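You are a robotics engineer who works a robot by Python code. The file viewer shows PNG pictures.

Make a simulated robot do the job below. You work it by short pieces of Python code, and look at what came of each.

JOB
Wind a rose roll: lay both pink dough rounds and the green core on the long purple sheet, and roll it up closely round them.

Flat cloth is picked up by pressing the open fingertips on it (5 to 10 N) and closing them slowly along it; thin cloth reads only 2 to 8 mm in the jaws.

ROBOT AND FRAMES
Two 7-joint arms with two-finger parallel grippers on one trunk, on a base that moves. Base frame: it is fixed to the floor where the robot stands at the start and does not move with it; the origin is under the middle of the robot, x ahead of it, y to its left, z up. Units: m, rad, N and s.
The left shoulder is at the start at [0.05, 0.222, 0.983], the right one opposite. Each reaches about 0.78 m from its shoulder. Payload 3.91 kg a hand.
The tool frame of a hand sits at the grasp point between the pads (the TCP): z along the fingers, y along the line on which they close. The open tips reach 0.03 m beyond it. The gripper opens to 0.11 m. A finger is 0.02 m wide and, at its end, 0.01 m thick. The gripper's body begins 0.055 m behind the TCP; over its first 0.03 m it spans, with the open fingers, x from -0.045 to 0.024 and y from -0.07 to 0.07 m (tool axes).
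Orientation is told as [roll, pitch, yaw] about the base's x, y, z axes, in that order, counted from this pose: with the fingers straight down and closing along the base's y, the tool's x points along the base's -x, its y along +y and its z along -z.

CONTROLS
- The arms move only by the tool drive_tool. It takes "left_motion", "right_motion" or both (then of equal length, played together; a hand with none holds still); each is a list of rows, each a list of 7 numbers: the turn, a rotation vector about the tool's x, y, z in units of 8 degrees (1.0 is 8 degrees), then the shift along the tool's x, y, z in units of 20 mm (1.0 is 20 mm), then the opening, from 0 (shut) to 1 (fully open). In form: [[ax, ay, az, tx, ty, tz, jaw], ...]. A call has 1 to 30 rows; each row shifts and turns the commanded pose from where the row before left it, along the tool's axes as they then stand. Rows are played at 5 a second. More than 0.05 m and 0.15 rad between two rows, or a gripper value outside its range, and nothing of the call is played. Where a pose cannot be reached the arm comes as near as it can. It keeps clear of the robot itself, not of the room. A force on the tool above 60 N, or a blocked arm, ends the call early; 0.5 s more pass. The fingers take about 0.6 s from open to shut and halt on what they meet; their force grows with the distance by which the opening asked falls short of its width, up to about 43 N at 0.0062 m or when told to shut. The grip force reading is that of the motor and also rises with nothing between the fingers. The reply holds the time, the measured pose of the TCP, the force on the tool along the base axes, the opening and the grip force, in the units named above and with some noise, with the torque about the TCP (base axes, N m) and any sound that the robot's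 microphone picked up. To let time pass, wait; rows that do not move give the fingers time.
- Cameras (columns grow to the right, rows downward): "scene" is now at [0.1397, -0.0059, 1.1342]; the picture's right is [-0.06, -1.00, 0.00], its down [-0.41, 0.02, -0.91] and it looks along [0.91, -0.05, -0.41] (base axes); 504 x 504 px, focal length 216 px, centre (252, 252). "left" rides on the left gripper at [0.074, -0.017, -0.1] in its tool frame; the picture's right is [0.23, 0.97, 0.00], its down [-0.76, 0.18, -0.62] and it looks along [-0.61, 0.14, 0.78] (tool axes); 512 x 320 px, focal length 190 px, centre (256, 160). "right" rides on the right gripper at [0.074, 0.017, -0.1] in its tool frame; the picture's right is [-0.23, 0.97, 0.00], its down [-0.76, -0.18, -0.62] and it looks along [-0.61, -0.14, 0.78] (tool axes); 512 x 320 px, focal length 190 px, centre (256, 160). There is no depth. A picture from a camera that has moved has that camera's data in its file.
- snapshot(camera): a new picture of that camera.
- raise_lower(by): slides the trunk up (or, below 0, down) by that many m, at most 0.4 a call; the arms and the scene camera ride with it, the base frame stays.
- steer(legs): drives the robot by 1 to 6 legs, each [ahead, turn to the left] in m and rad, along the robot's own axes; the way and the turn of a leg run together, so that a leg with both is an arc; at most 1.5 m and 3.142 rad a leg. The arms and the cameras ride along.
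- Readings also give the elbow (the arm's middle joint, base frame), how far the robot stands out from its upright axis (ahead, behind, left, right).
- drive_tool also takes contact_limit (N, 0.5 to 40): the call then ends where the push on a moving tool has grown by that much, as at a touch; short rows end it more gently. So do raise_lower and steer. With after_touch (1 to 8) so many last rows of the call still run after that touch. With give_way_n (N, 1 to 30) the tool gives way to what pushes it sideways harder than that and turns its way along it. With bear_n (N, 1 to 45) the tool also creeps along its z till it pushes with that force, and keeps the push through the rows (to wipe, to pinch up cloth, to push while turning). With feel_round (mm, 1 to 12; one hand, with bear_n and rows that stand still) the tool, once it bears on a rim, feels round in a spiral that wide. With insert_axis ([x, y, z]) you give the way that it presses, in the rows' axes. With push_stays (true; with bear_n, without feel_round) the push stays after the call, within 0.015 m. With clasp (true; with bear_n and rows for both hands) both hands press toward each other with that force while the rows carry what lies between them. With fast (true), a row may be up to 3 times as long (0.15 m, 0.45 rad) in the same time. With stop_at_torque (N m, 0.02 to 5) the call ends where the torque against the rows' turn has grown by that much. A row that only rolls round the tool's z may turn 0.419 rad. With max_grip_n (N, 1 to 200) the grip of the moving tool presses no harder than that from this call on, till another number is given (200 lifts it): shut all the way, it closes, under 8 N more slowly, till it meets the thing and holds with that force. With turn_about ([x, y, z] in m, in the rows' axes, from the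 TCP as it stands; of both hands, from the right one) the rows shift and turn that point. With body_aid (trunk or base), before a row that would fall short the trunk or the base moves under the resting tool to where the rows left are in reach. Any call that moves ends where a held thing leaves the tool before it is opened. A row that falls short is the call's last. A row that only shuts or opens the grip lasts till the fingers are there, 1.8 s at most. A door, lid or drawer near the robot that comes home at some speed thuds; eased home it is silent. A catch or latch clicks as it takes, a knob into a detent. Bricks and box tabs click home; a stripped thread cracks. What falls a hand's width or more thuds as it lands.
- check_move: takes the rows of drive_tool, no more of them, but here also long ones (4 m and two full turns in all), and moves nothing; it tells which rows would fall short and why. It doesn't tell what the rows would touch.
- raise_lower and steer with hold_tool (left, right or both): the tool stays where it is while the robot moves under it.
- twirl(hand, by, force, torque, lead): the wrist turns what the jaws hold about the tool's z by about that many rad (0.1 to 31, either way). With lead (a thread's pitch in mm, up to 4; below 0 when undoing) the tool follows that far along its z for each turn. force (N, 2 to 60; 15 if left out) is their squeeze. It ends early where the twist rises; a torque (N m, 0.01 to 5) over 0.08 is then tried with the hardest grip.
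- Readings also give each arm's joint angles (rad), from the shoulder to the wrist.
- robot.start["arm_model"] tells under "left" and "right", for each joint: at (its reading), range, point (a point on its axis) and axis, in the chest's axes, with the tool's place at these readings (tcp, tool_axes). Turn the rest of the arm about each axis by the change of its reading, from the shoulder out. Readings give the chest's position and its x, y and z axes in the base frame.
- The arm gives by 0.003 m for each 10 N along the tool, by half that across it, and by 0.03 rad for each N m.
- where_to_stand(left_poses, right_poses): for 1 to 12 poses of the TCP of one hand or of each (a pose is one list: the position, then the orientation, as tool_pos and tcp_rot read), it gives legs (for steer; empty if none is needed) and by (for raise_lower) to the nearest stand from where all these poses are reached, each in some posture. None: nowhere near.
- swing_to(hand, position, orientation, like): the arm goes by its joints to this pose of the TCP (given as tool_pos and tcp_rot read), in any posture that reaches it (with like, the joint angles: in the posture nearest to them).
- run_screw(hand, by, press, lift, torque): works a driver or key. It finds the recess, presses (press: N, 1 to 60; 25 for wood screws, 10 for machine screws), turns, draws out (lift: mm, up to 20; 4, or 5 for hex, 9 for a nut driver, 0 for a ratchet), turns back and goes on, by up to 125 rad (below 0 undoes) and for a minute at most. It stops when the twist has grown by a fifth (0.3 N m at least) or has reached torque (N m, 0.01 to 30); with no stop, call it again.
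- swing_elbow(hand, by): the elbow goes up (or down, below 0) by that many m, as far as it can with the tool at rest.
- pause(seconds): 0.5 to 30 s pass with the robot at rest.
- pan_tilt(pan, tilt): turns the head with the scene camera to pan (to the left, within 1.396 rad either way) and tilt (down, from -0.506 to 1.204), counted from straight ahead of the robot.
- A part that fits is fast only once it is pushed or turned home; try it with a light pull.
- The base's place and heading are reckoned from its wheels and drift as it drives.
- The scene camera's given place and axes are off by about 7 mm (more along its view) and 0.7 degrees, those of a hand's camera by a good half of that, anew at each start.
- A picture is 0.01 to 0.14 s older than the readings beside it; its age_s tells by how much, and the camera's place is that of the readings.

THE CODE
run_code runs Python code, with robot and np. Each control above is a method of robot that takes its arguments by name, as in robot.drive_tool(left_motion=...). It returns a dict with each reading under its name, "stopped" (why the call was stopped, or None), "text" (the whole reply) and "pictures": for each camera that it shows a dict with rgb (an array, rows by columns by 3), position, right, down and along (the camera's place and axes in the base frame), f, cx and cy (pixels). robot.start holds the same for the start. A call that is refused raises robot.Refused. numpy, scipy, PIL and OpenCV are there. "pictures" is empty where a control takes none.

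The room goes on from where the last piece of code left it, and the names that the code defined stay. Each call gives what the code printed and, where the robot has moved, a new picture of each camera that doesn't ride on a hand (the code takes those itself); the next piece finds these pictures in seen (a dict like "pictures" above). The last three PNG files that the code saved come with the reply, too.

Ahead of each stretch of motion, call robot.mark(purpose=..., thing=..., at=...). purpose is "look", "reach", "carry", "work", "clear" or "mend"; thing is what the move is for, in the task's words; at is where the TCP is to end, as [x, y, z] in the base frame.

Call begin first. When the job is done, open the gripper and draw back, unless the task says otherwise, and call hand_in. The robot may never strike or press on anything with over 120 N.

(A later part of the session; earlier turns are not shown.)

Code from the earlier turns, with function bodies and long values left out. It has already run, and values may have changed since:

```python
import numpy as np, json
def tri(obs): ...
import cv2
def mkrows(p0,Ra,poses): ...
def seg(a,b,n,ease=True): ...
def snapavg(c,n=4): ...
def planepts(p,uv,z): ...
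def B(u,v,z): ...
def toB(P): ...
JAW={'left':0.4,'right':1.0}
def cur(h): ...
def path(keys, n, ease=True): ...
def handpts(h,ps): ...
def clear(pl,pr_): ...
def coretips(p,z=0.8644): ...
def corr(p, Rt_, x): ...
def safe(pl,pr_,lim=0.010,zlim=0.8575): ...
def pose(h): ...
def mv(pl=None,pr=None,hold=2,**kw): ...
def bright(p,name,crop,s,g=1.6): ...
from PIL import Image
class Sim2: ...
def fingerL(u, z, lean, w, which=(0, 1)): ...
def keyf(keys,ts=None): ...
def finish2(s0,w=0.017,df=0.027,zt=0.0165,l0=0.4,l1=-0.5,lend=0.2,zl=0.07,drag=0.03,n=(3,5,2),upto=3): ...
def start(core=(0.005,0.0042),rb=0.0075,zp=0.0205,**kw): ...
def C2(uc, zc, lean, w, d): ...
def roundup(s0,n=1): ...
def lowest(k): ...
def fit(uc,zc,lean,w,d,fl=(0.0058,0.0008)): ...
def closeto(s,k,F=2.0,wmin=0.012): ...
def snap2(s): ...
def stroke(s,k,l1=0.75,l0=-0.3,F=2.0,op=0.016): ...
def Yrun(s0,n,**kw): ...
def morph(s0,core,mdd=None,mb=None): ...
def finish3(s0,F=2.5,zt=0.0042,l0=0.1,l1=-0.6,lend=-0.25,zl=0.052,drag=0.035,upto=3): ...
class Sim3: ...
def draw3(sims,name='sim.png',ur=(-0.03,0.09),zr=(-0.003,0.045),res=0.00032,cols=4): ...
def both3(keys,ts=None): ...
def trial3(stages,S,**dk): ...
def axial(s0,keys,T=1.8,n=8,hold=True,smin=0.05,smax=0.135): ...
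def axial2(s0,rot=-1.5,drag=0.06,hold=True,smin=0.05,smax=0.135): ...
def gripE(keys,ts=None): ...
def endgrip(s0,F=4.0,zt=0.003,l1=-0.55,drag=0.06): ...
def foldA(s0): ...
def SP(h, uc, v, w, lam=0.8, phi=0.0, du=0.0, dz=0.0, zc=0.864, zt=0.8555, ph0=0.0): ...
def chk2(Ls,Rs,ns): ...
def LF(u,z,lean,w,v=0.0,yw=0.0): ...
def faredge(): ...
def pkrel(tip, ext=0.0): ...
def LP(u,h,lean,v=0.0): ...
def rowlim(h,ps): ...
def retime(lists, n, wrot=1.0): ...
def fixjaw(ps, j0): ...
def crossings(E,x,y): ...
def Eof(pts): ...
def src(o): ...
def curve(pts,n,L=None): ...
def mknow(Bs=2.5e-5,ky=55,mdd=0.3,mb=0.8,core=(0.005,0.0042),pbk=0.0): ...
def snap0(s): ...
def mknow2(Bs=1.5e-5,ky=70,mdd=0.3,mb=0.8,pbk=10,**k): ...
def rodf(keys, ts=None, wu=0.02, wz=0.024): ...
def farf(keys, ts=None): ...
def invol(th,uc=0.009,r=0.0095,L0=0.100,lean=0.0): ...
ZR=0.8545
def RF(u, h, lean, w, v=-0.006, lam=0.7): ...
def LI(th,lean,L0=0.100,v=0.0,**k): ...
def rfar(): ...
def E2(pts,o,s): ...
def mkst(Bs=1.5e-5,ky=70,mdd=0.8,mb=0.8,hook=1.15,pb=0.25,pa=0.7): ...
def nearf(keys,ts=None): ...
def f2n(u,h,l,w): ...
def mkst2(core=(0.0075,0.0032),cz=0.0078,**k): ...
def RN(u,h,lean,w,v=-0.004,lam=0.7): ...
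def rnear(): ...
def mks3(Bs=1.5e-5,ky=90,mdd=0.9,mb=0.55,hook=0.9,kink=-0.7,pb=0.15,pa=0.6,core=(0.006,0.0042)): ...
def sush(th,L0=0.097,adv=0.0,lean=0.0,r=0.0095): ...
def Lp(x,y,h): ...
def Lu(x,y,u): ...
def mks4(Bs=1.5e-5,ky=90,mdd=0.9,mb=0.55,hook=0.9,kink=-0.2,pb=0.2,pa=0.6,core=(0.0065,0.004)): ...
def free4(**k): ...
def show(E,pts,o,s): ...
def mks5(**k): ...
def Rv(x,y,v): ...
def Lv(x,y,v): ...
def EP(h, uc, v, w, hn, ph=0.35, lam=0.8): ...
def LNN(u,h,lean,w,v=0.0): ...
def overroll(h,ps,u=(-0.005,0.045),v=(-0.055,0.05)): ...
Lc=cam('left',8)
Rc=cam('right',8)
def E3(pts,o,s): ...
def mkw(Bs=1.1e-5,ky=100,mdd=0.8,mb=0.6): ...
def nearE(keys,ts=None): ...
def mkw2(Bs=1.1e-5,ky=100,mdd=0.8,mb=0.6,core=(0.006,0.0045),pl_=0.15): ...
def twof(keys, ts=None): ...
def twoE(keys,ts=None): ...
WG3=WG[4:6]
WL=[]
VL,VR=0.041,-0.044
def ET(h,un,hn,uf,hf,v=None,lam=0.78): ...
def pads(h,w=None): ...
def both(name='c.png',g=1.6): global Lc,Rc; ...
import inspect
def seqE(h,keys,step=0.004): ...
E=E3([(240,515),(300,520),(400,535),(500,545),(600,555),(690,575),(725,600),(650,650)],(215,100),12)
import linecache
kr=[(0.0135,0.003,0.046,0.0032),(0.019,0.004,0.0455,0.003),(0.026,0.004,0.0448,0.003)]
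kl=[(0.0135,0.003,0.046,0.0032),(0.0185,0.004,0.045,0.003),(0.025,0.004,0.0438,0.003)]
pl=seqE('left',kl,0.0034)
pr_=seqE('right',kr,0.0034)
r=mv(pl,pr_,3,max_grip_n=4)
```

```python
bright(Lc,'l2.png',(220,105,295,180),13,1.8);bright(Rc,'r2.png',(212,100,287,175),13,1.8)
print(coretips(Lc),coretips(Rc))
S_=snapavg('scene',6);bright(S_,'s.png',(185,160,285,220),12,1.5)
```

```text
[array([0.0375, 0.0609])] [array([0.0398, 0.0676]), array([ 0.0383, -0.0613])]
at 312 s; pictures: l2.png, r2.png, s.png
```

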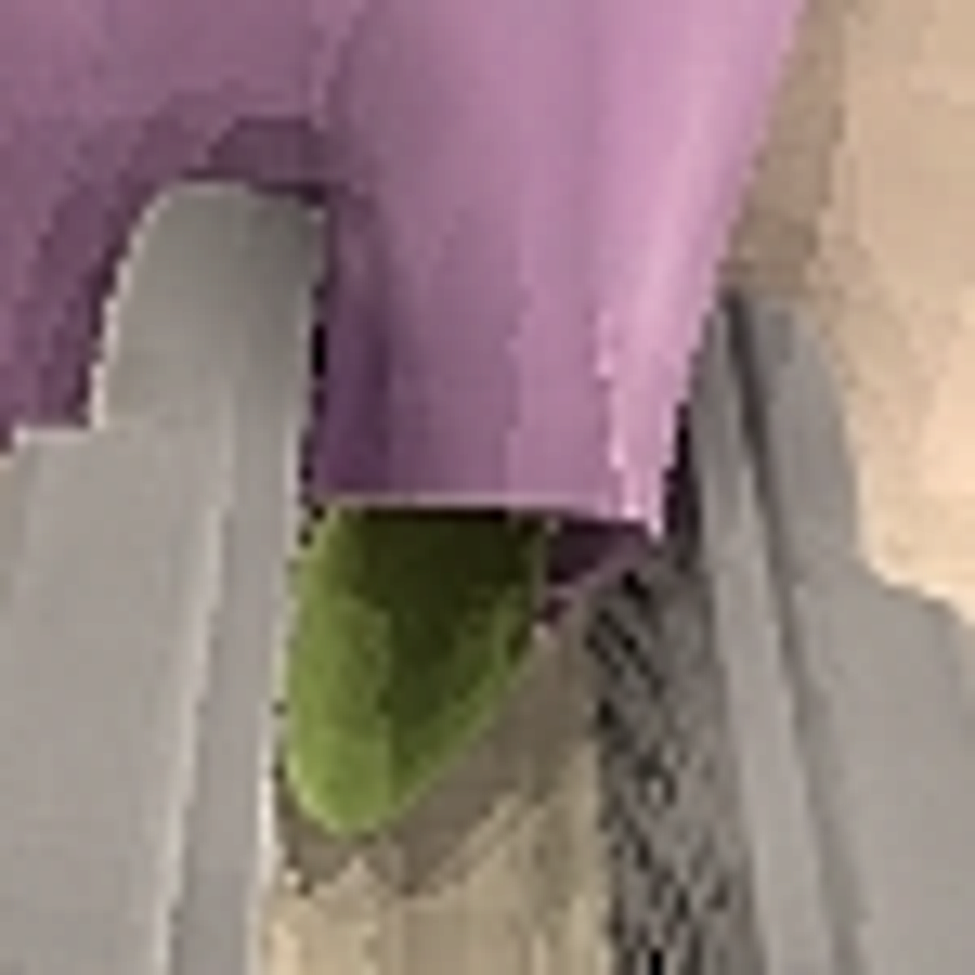

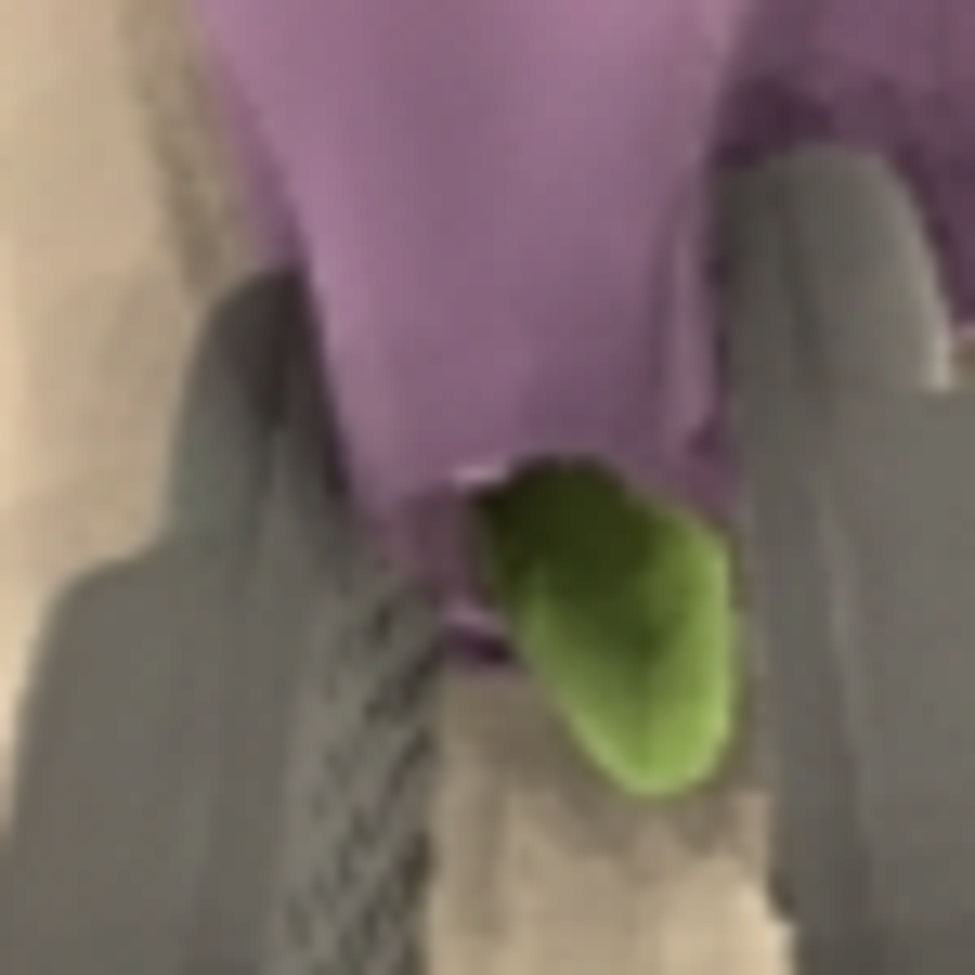

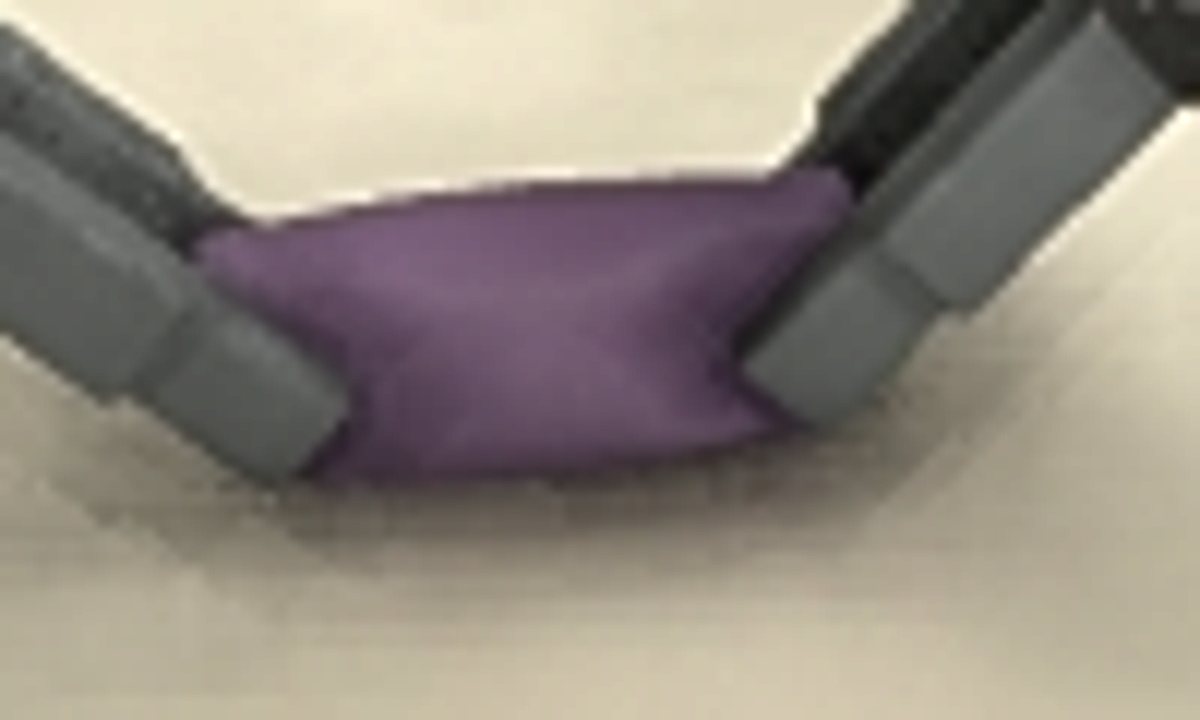

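```python
DU={'left':-0.0005,'right':0.0005}
def EG(h,uc,hc,lean,w=0.0188,dv=0.0):
    c,s_=np.cos(lean)*w/2,np.sin(lean)*w/2;uc=uc+DU[h]
    return ET(h,uc-c,hc-s_,uc+c,hc+s_,v=(VL+dv if h=='left' else VR-dv))
def keep(h,ps): return [(p,Rm,JAW[h]) for p,Rm,j in ps]
pl=keep('left',seg(cur('left'),EG('left',0.034,0.019,-0.12),5));pr_=keep('right',seg(cur('right'),EG('right',0.034,0.019,-0.12),5))
print(rowlim('left',pl),rowlim('right',pr_));safe(pl,pr_,0.005,0.8545)
robot.mark(purpose='carry',thing='the wound roll, to lay it on its loose end',at=[float(x) for x in pr_[-1][0]])
r=mv(pl,pr_,2)
print(pads('left'),pads('right'));print({k:v for k,v in r.items() if 'grip' in k})
both()
S_=snapavg('scene',6);bright(S_,'s.png',(185,155,285,215),12,1.5)
```

```text
(np.float64(0.017), np.float64(0.0038)) (np.float64(0.017), np.float64(0.0038))
clearance 0.0579 lowest 0.8584 every row is in reach
t 313.1 stopped None
left residual [ 0.0003 -0.0004 -0.0004]
left F [-0.08  0.81 -0.21] w 0.0188
right residual [-0.0004  0.0006  0.    ]
right F [-0.44 -0.33 -0.25] w 0.0186
pad edge [0.025  0.0345 0.8815] tipL [0.0344 0.0345 0.8803] tipR [ 0.0351 -0.0375  0.8798]
[[0.0243, 0.0409, 0.02], [0.043, 0.0409, 0.0177]] [[0.025, -0.0439, 0.0201], [0.0437, -0.0439, 0.0178]]
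{'left_gripper_force': 0.1, 'right_gripper_force': 0.5}
at 313 s; pictures: scene, c.png, s.png
```

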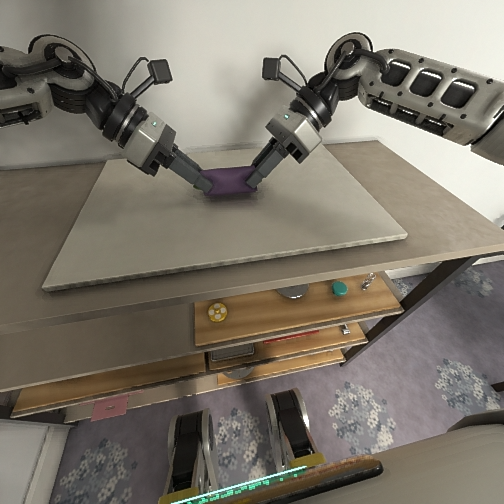

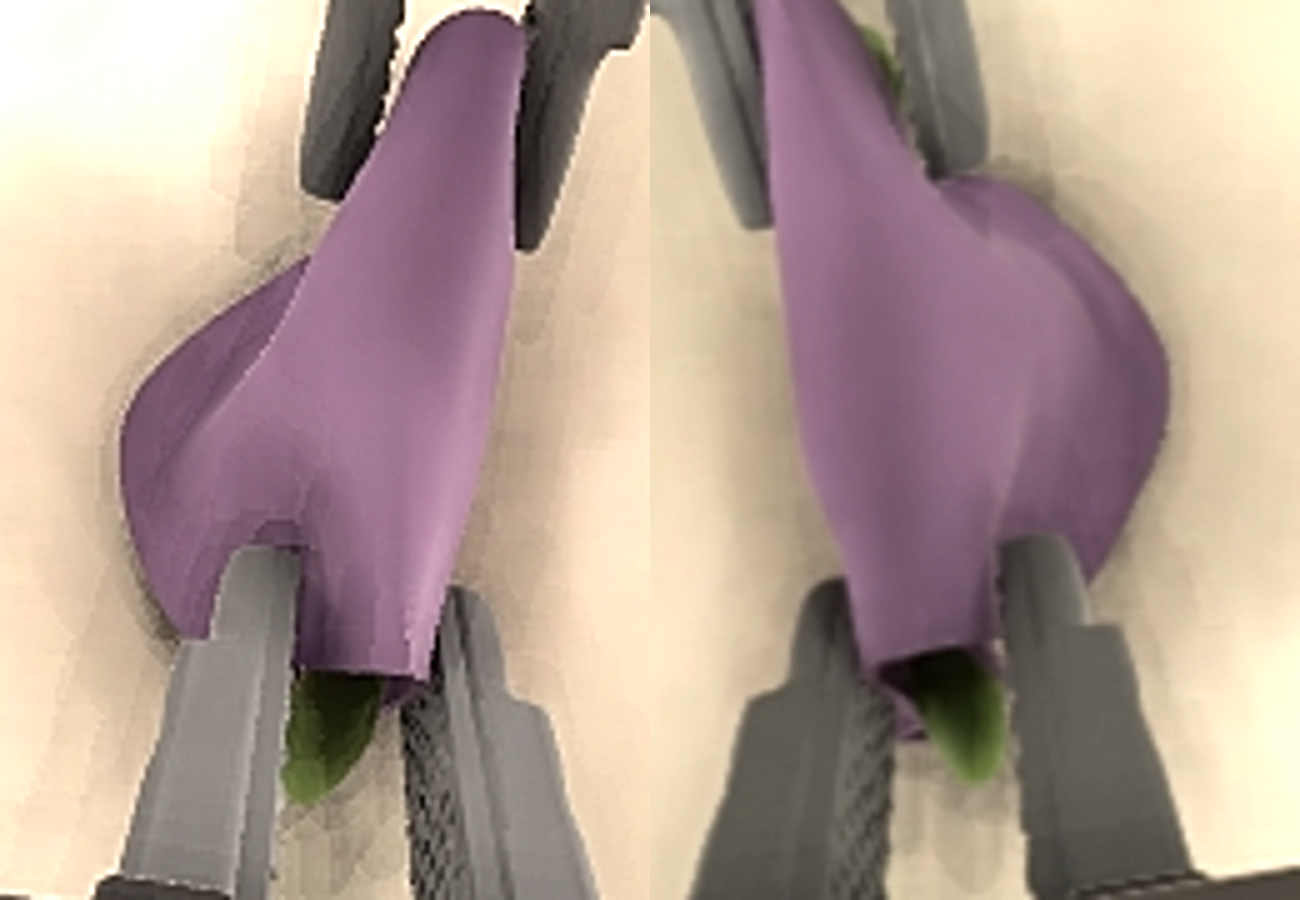

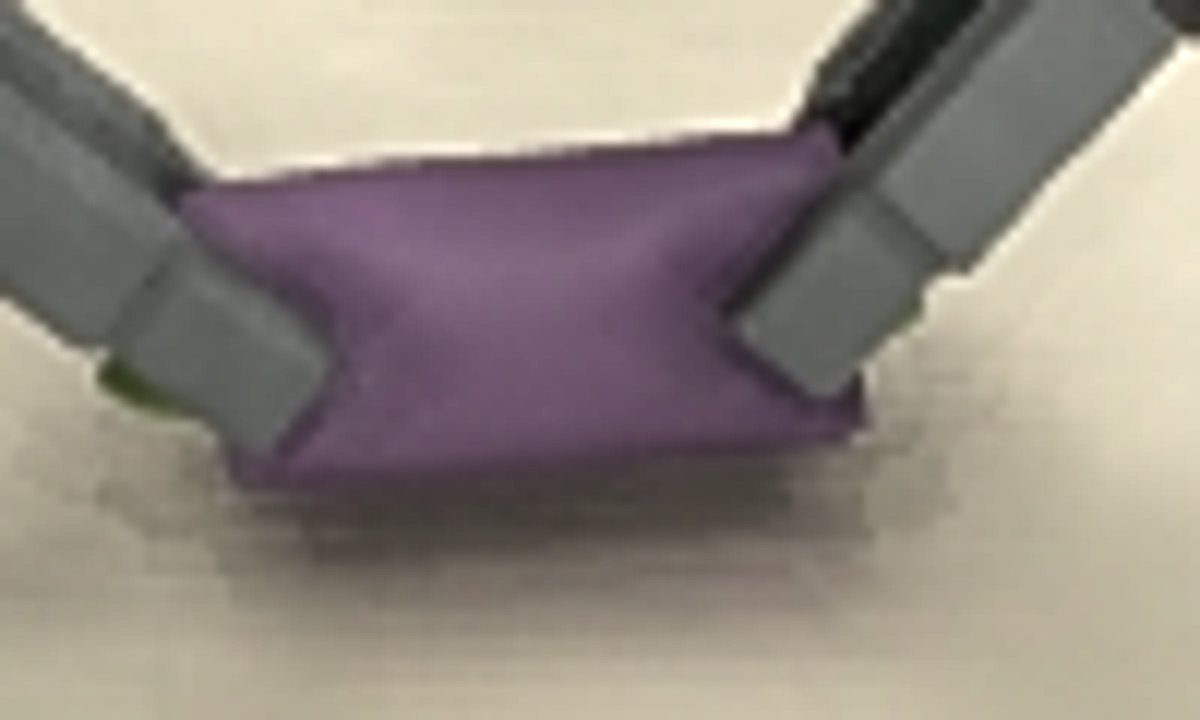

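```python
rs=[robot.snapshot(camera='scene') for _ in range(6)]
print([k for k in rs[0].keys()])
for k in ['left_gripper_force','right_gripper_force','left_width','right_width','clock']:
    print(k,[x.get(k) for x in rs])
bright(Lc,'l2.png',(195,70,305,180),9,1.9);bright(Rc,'r2.png',(207,65,317,175),9,1.9)
```

```text
['stopped', 'text', 'taken', 'pictures']
left_gripper_force [None, None, None, None, None, None]
right_gripper_force [None, None, None, None, None, None]
left_width [None, None, None, None, None, None]
right_width [None, None, None, None, None, None]
clock [None, None, None, None, None, None]
at 313 s; pictures: l2.png, r2.png
```

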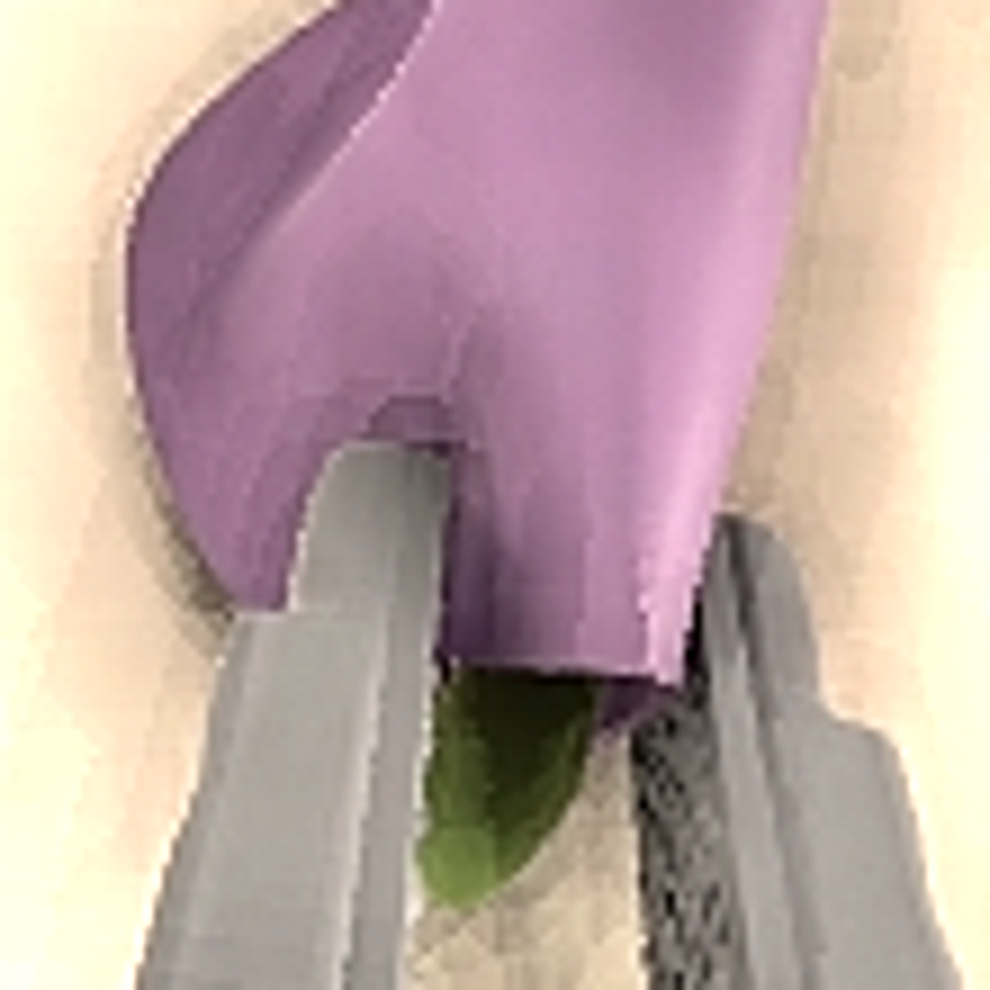

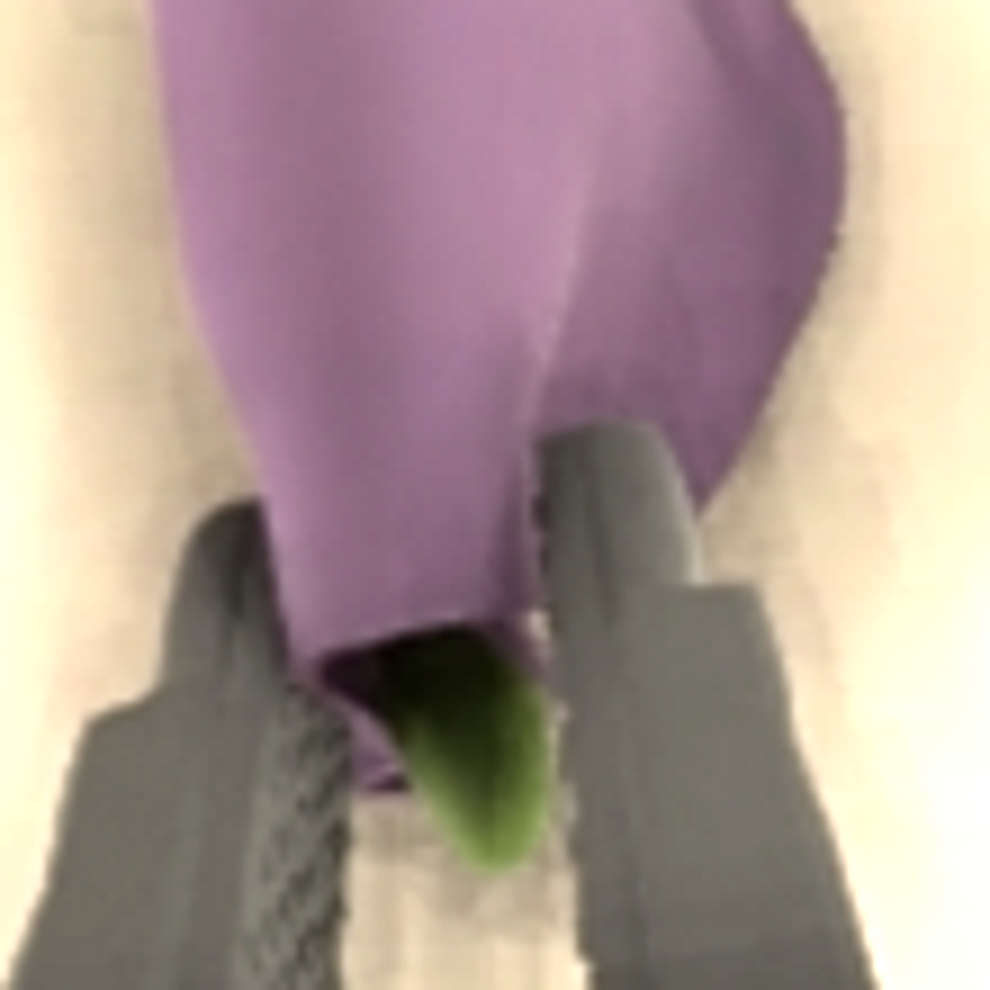

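```python
for hc,lean in [(0.05,-0.8),(0.05,-1.0),(0.05,-1.15),(0.035,-0.8),(0.035,-1.0),(0.02,-0.7),(0.02,-0.85),(0.012,-0.45),(0.012,-0.6),(0.012,-0.7)]:
    a,b=EG('left',0.01,hc,lean,0.015),EG('right',0.01,hc,lean,0.015)
    pl=seg(cur('left'),a,10);pr_=seg(cur('right'),b,10)
    t=robot.check_move(left_motion=mkrows(*pose('left'),pl),right_motion=mkrows(*pose('right'),pr_))['text']
    print(hc,lean,clear(a,b),t[:150])
print(r['text'])
```

```text
0.05 -0.8 (0.058, array([ 0.032, -0.03 ,  0.901]), 0.889) every row is in reach
0.05 -1.0 (0.058, array([ 0.026, -0.03 ,  0.905]), 0.8725) every row is in reach
0.05 -1.15 (0.058, array([ 0.03 , -0.03 ,  0.894]), 0.861) every row is in reach
0.035 -0.8 (0.058, array([ 0.032, -0.03 ,  0.886]), 0.874) every row is in reach
0.035 -1.0 (0.058, array([ 0.026, -0.03 ,  0.89 ]), 0.8575) every row is in reach
0.02 -0.7 (0.058, array([ 0.032, -0.03 ,  0.873]), 0.8627) every row is in reach
0.02 -0.85 (0.058, array([ 0.032, -0.03 ,  0.87 ]), 0.8548) every row is in reach
0.012 -0.45 (0.058, array([ 0.028, -0.03 ,  0.873]), 0.8583) every row is in reach
0.012 -0.6 (0.058, array([ 0.028, -0.03 ,  0.87 ]), 0.856) every row is in reach
0.012 -0.7 (0.058, array([ 0.032, -0.03 ,  0.865]), 0.8547) every row is in reach
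clock: 313.1
left_tool_pos: [0.7408, -0.0618, 0.9009]
left_tcp_rot: [0.167, 0.77, 1.837]
left_ft_force: [0.5, -0.1, -0.1]
left_mean force: [-0.19, 0.79, -0.21]
left_wrist_torque: [0.0, 0.02, 0.03]
left_width: 0.0188
left_gripper_force: 0.1
left_joint angles: [1.737, 0.539, -1.662, 1.456, -0.817, 1.056, -0.778]
left_elbow: [0.5129, 0.2569, 1.0299]
right_tool_pos: [0.7576, -0.1736, 0.901]
right_tcp_rot: [-0.173, 0.766, -1.548]
right_ft_force: [0.1, 0.0, 0.0]
right_mean force: [-0.39, -0.39, -0.25]
right_wrist_torque: [-0.02, 0.01, 0.03]
right_width: 0.0186
right_gripper_force: 0.5
right_joint angles: [1.576, 0.763, -1.421, 1.503, -0.935, 1.265, -0.824]
right_elbow: [0.5961, -0.512, 0.9916]
left joints allow a turn about the tool's z of: [2.269, -4.363]
right joints allow a turn about the tool's z of: [4.363, -2.269]
trunk travel left (down, up): [-0.229, 0.253]
robot x, y, heading: [0.2609, -0.1432, 0.153]
stands out: [0.555, 0.293, 0.423, 0.48]
chest position: [0.2591, -0.1459, 0.988]
chest axes: [[0.9884, 0.1521, -0.0001], [-0.1521, 0.9884, 0.0], [0.0001, 0.0, 1.0]]
head pan, tilt: [-0.199, 0.85]
at 313 s; pictures: scene
```

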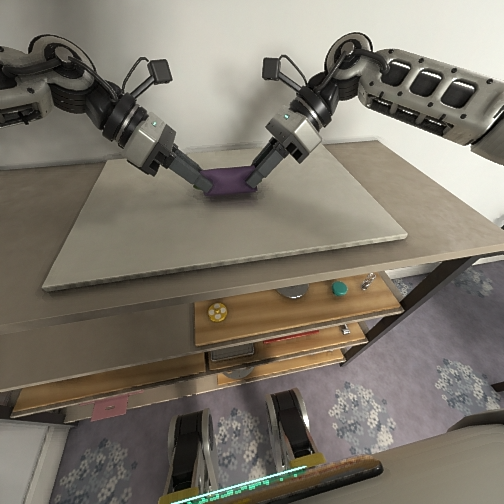

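```python
print(toB(planepts(S_,np.array([[100,163.],[50,166],[380,141],[340,143],[115,160],[340,146]]),0.84)).round(3))
WG_=0.0152
pl=[cur('left')[:2]+(WG_/0.11,)];pr_=[cur('right')[:2]+(WG_/0.11,)]
robot.mark(purpose='carry',thing='the wound roll, to lay it on its loose end',at=[float(x) for x in pr_[-1][0]])
r=mv(pl,pr_,1,max_grip_n=3)
print({k:v for k,v in r.items() if 'grip' in k})
both()
S_=snapavg('scene',6);bright(S_,'s.png',(185,155,285,215),12,1.5)
```

```text
[[ 0.255  0.299  0.84 ]
 [ 0.261  0.415  0.84 ]
 [ 0.244 -0.461  0.84 ]
 [ 0.253 -0.341  0.84 ]
 [ 0.265  0.266  0.84 ]
 [ 0.234 -0.332  0.84 ]]
t 314.8 stopped None
left residual [-0.     -0.0007 -0.0004]
left F [-0.07  0.24 -0.19] w 0.0146
right residual [-0.0002  0.     -0.0005]
right F [-0.1  -0.34 -0.21] w 0.0141
pad edge [0.0271 0.0342 0.8811] tipL [0.0344 0.0343 0.8802] tipR [ 0.035  -0.0375  0.8796]
{'left_gripper_force': 1.5, 'right_gripper_force': 3.7}
at 315 s; pictures: scene, c.png, s.png
```

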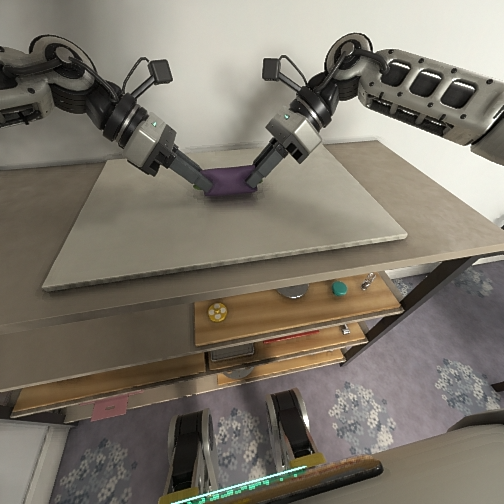

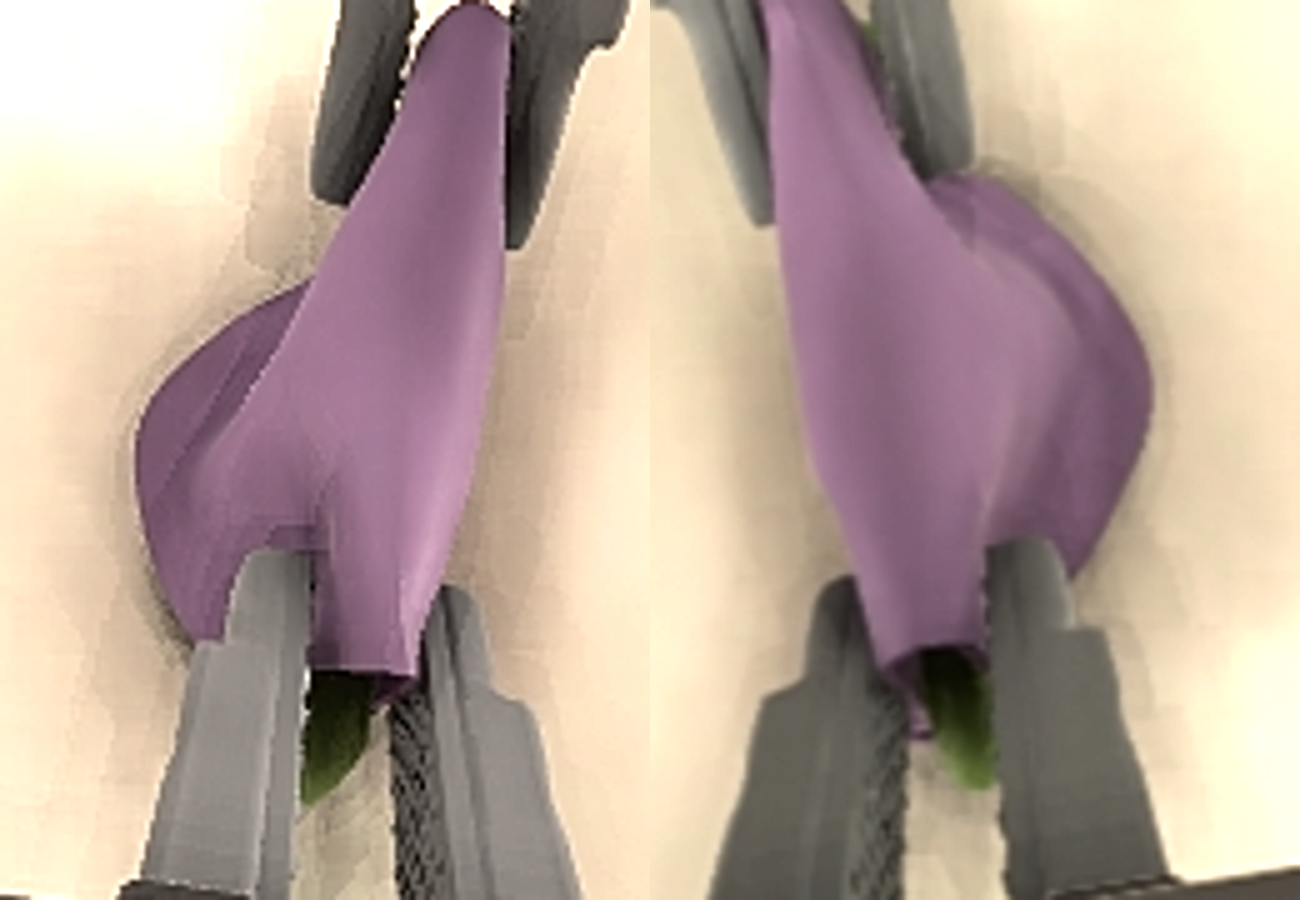

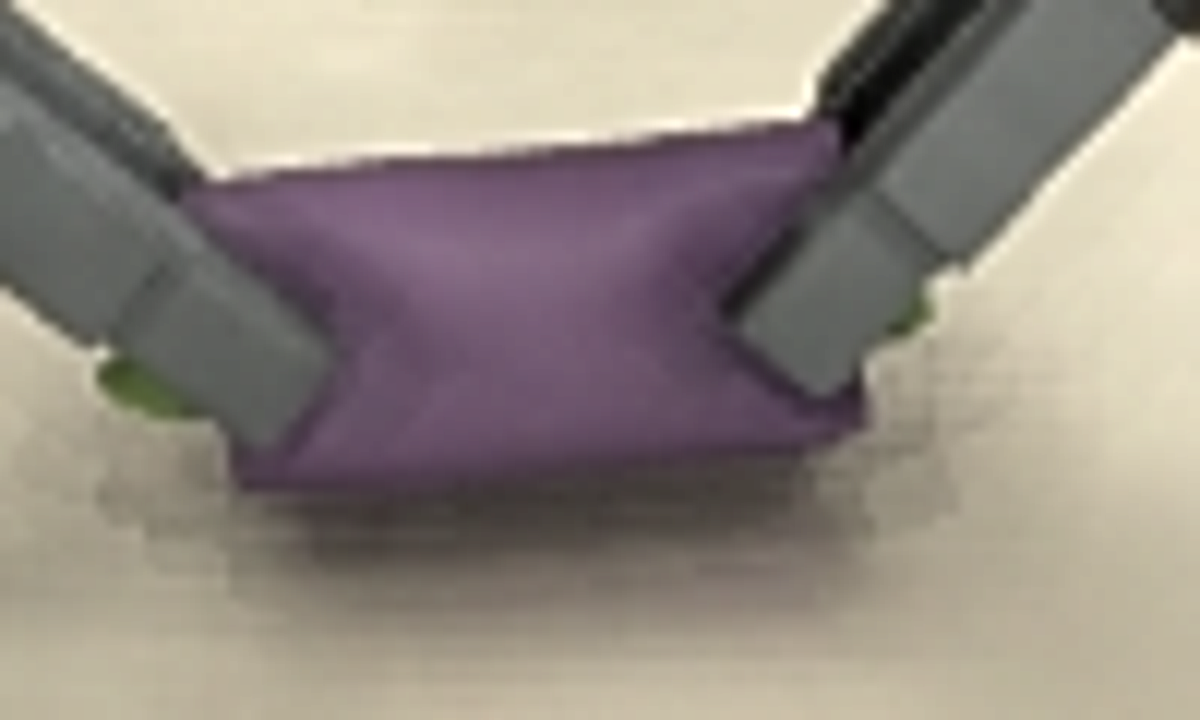

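```python
keys=[(0.024,0.038,-0.42),(-0.012,0.054,-0.9)]
P_={h:keep(h,path([cur(h)]+[EG(h,*k,w=0.0152) for k in keys],12)) for h in ('left','right')}
pl,pr_=P_['left'],P_['right']
print(rowlim('left',pl),rowlim('right',pr_));safe(pl,pr_,0.005,0.8575)
print('max u',max(toB(handpts(h,P_[h][-1]))[:,0].max() for h in P_))
robot.mark(purpose='work',thing='the wound roll: turn it so that its loose end hangs under it',at=[float(x) for x in pr_[-1][0]])
r=mv(pl,pr_,2)
print(pads('left'),pads('right'));print({k:v for k,v in r.items() if 'grip' in k or 'elbow' in k or 'joint angles' in k})
both()
S_=snapavg('scene',6);bright(S_,'s.png',(180,150,290,230),11,1.5)
```

```text
(np.float64(0.084), np.float64(0.0049)) (np.float64(0.084), np.float64(0.0049))
clearance 0.0575 lowest 0.8725 every row is in reach
max u 0.18280157364779737
t 317.7 stopped None
left residual [0.0001 0.0001 0.0004]
left F [ 0.15 -1.27 -0.4 ] w 0.0146
right residual [-0.0002 -0.0002  0.0001]
right F [ 0.36  0.79 -0.74] w 0.0158
pad edge [-0.012   0.0347  0.9189] tipL [-0.0075  0.0347  0.9132] tipR [-0.0066 -0.0377  0.9125]
[[-0.0172, 0.0411, 0.06], [-0.0077, 0.0411, 0.0481]] [[-0.0163, -0.044, 0.06], [-0.0068, -0.0441, 0.0481]]
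{'left_gripper_force': 1.1, 'left_joint angles': [1.639, 0.374, -1.625, 1.072, -0.393, 1.56, -0.496], 'left_elbow': [0.5432, 0.2155, 1.0086], 'right_gripper_force': 1.9, 'right_joint angles': [1.529, 0.588, -1.424, 1.14, -0.536, 1.716, -0.468], 'right_elbow': [0.6208, -0.4627, 0.9854]}
at 318 s; pictures: scene, c.png, s.png
```

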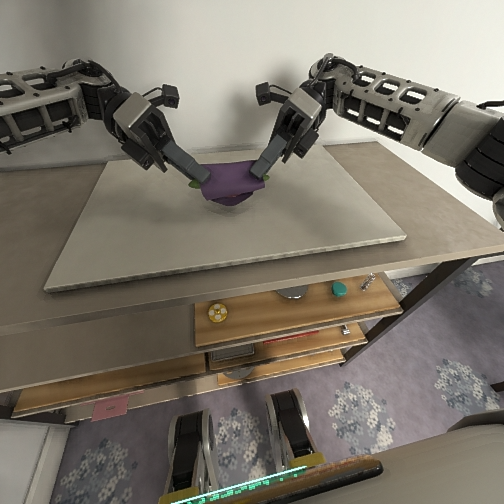

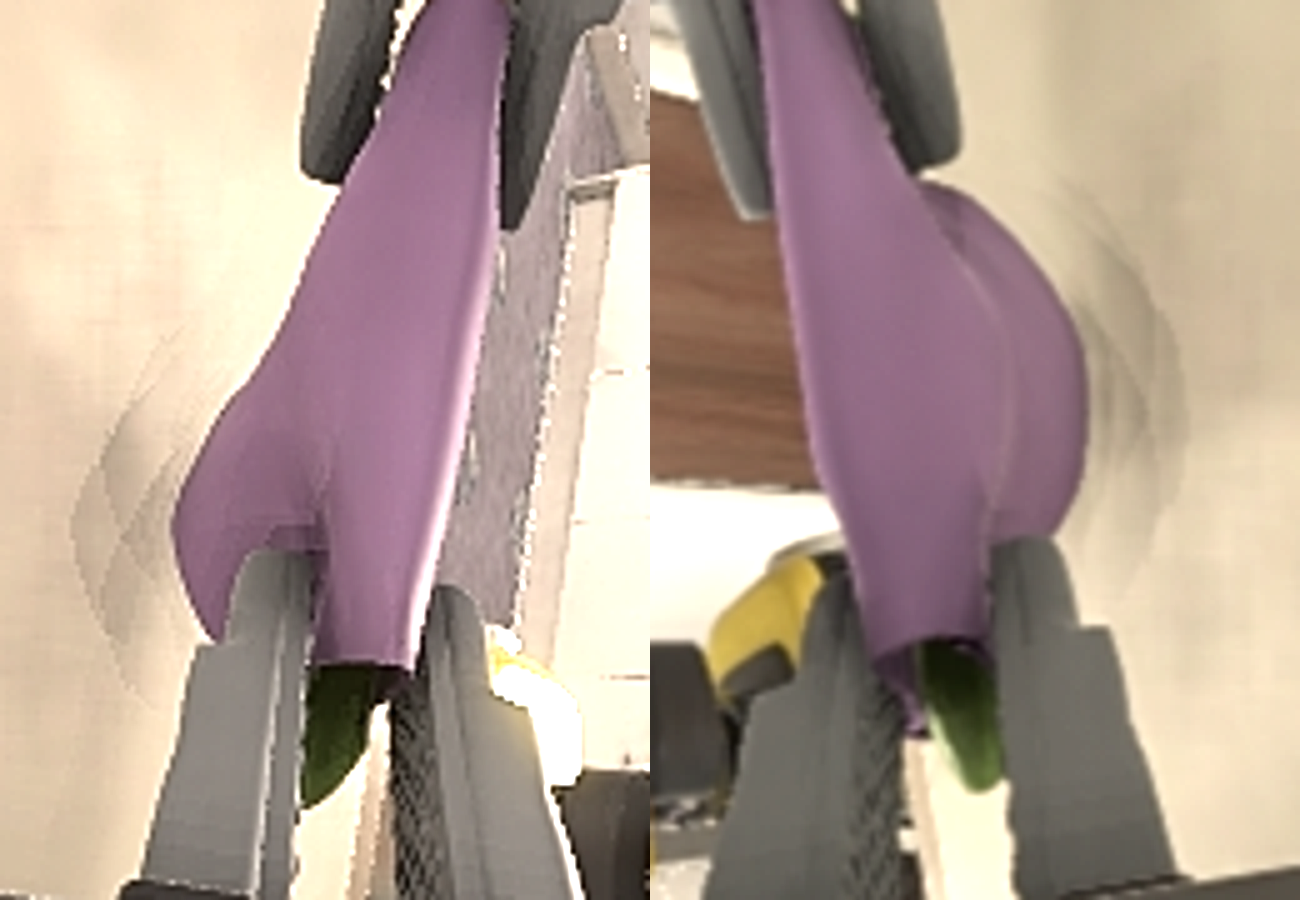

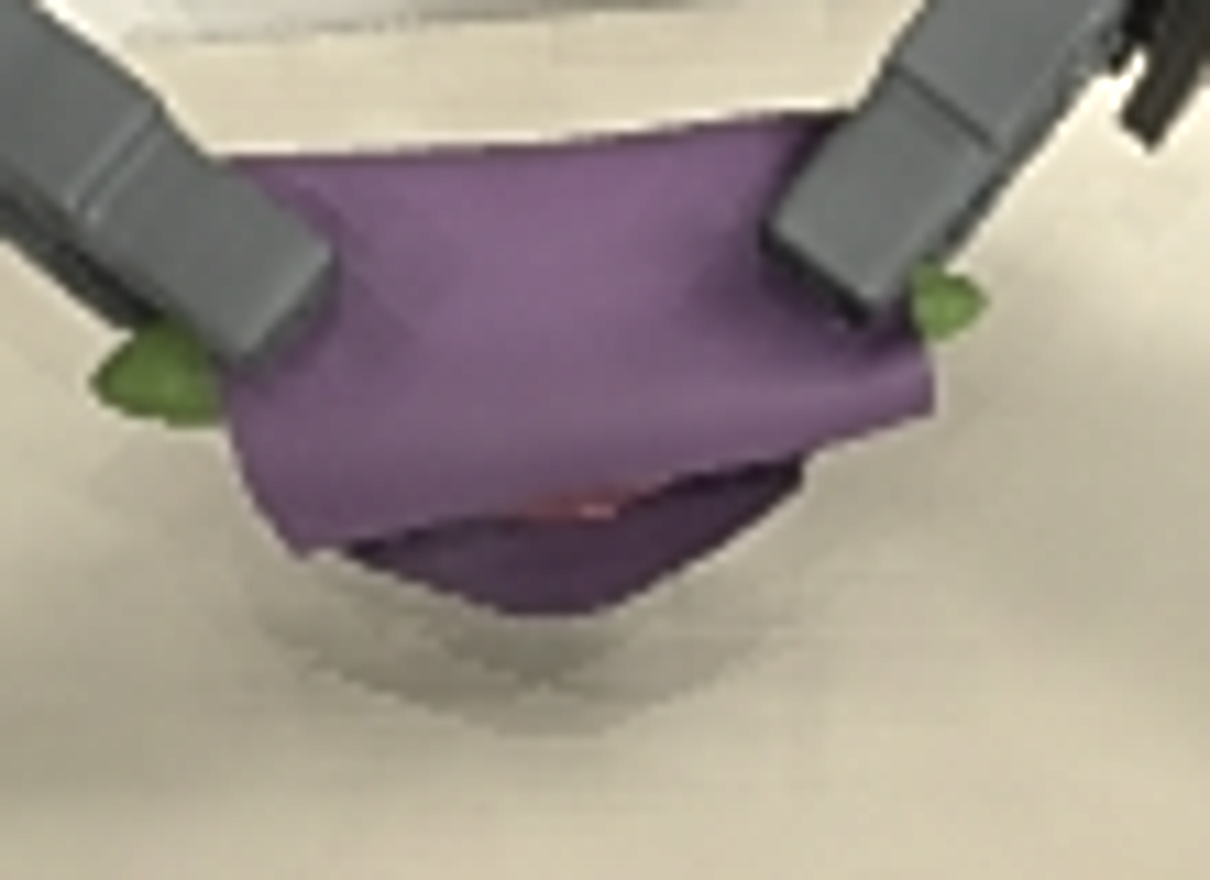

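```python
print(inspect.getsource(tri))
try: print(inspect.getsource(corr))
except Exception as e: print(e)
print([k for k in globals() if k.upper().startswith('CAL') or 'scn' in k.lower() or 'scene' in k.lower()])
S_=snapavg('scene',16);bright(S_,'s.png',(182,152,278,218),13,2.2)
bright(Lc,'l2.png',(200,0,310,180),6,1.5);bright(Rc,'r2.png',(202,0,312,180),6,1.5)
```

```text
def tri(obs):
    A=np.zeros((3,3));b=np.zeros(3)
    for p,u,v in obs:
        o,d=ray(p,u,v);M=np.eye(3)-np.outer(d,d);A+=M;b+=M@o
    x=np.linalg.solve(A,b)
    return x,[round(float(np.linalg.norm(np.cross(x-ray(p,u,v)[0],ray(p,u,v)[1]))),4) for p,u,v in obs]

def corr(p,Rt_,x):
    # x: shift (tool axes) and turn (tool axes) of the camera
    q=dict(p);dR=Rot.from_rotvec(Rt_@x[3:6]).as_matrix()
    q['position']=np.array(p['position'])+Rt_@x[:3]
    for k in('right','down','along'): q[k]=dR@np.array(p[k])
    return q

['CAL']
at 318 s; pictures: s.png, l2.png, r2.png
```

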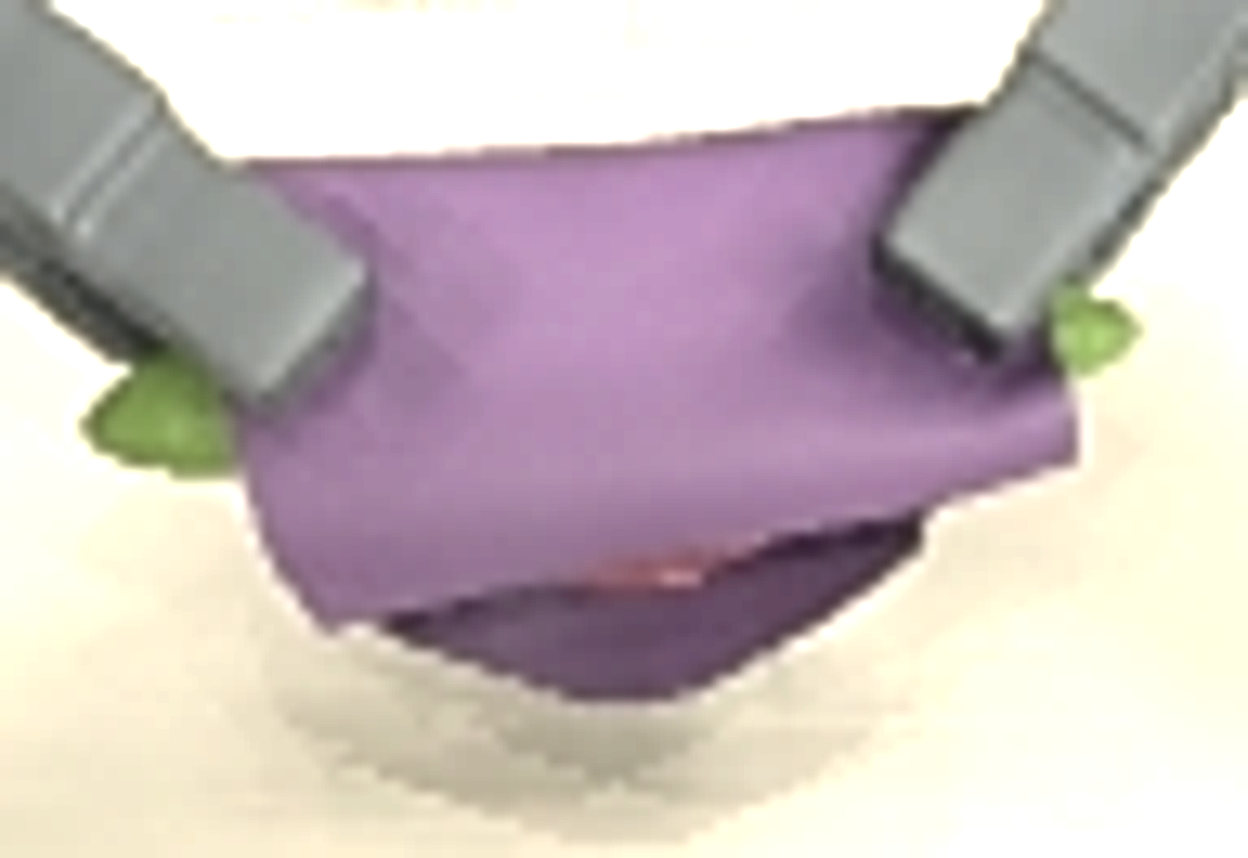

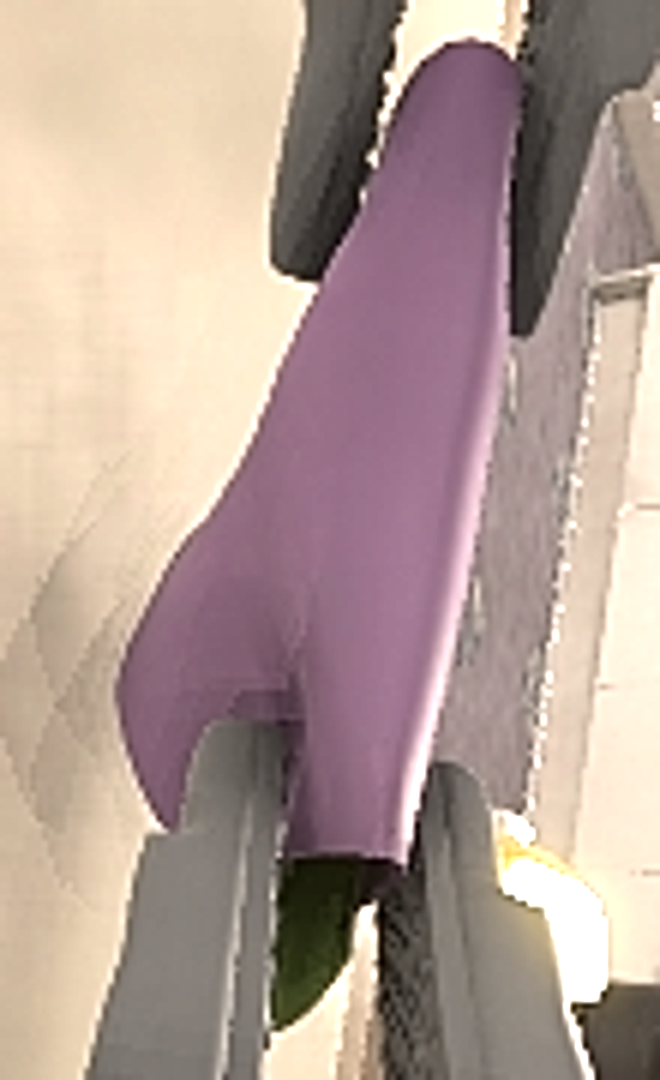

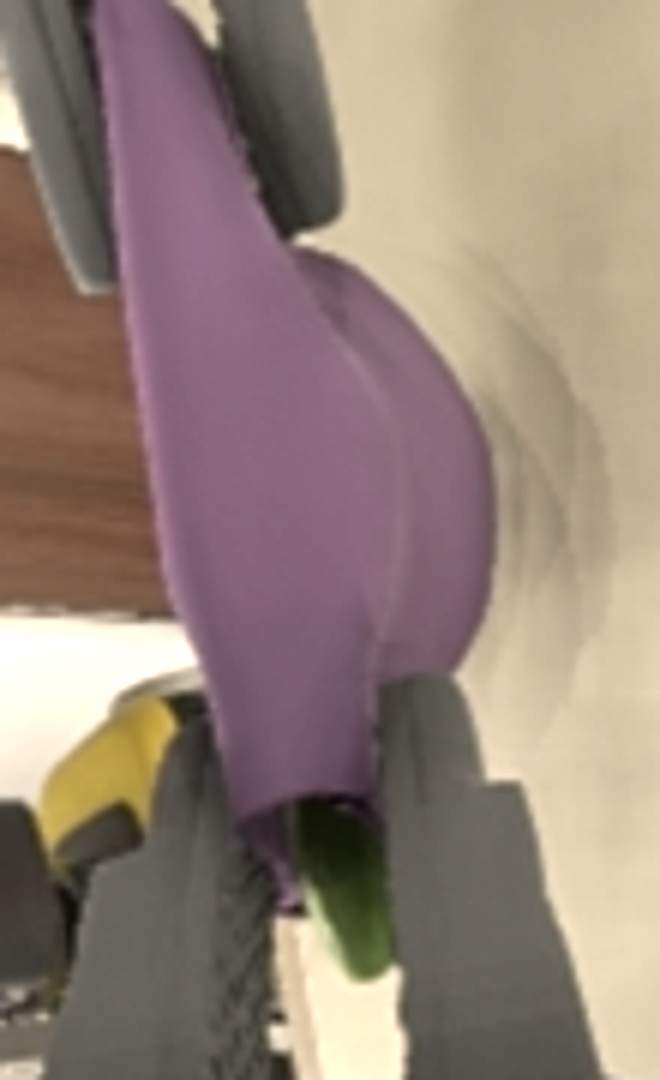

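```python
S_=snapavg('scene',40)
a=np.array(S_['rgb'],float)[176:212,190:272]
g=a[...,0]*0.5+a[...,2]*0.5
im=cv2.resize(np.clip((g-25)/(95-25),0,1)*255,None,fx=15,fy=15,interpolation=cv2.INTER_CUBIC).clip(0,255).astype(np.uint8)
im2=cv2.applyColorMap(im,cv2.COLORMAP_TURBO)[...,::-1]
Image.fromarray(np.vstack([np.dstack([im]*3),im2])).save('e.png')
def spx(p,P):
    d=B(*P)-np.array(p['position']);return (p['cx']+p['f']*d@p['right']/(d@p['along']),p['cy']+p['f']*d@p['down']/(d@p['along']))
# tail tip from the two hand cameras
print('tip',[ (toB(tri([(Lc,200+119/6,y/6),(Rc,202+495/6,y2/6)])[0])-[0,0,ZR]).round(4).tolist()+[tri([(Lc,200+119/6,y/6),(Rc,202+495/6,y2/6)])[1][0]] for y,y2 in [(690,520),(690,560),(670,540),(710,540),(720,500)]])
for h in ('left','right'):
    p,Rm=pose(h);w=0.015
    for s_ in (-1,1):
        for x in (-0.01,0.01):
            q=toB(p+Rm@np.array([x,s_*(w/2+0.008),0.029]));u,v=spx(S_,q);print(h,s_,x,(q-[0,0,ZR]).round(4),round((u-182)*13),round((v-152)*13))
print(toB(np.array(S_['position'])))
```

```text
tip [[-0.0196, 0.0111, 0.0055, 0.0013], [-0.0264, 0.0082, 0.0, 0.002], [-0.0195, 0.0076, 0.0055, 0.0019], [-0.0265, 0.0117, -0.0001, 0.0013], [-0.0213, 0.0155, 0.0041, 0.0005]]
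left -1 -0.01 [-0.0028  0.0425  0.0427] 309 498
left -1 0.01 [0.0082 0.0283 0.0514] 404 381
left 1 -0.01 [-0.0221  0.0425  0.0669] 284 409
left 1 0.01 [-0.0111  0.0282  0.0757] 388 281
right -1 -0.01 [-0.0212 -0.0454  0.0662] 1011 337
right -1 0.01 [-0.0102 -0.0312  0.0749] 879 236
right 1 -0.01 [-0.0019 -0.0455  0.0419] 975 430
right 1 0.01 [ 0.0091 -0.0313  0.0506] 855 337
[-0.3287  0.026   1.1015]
at 318 s; pictures: e.png
```

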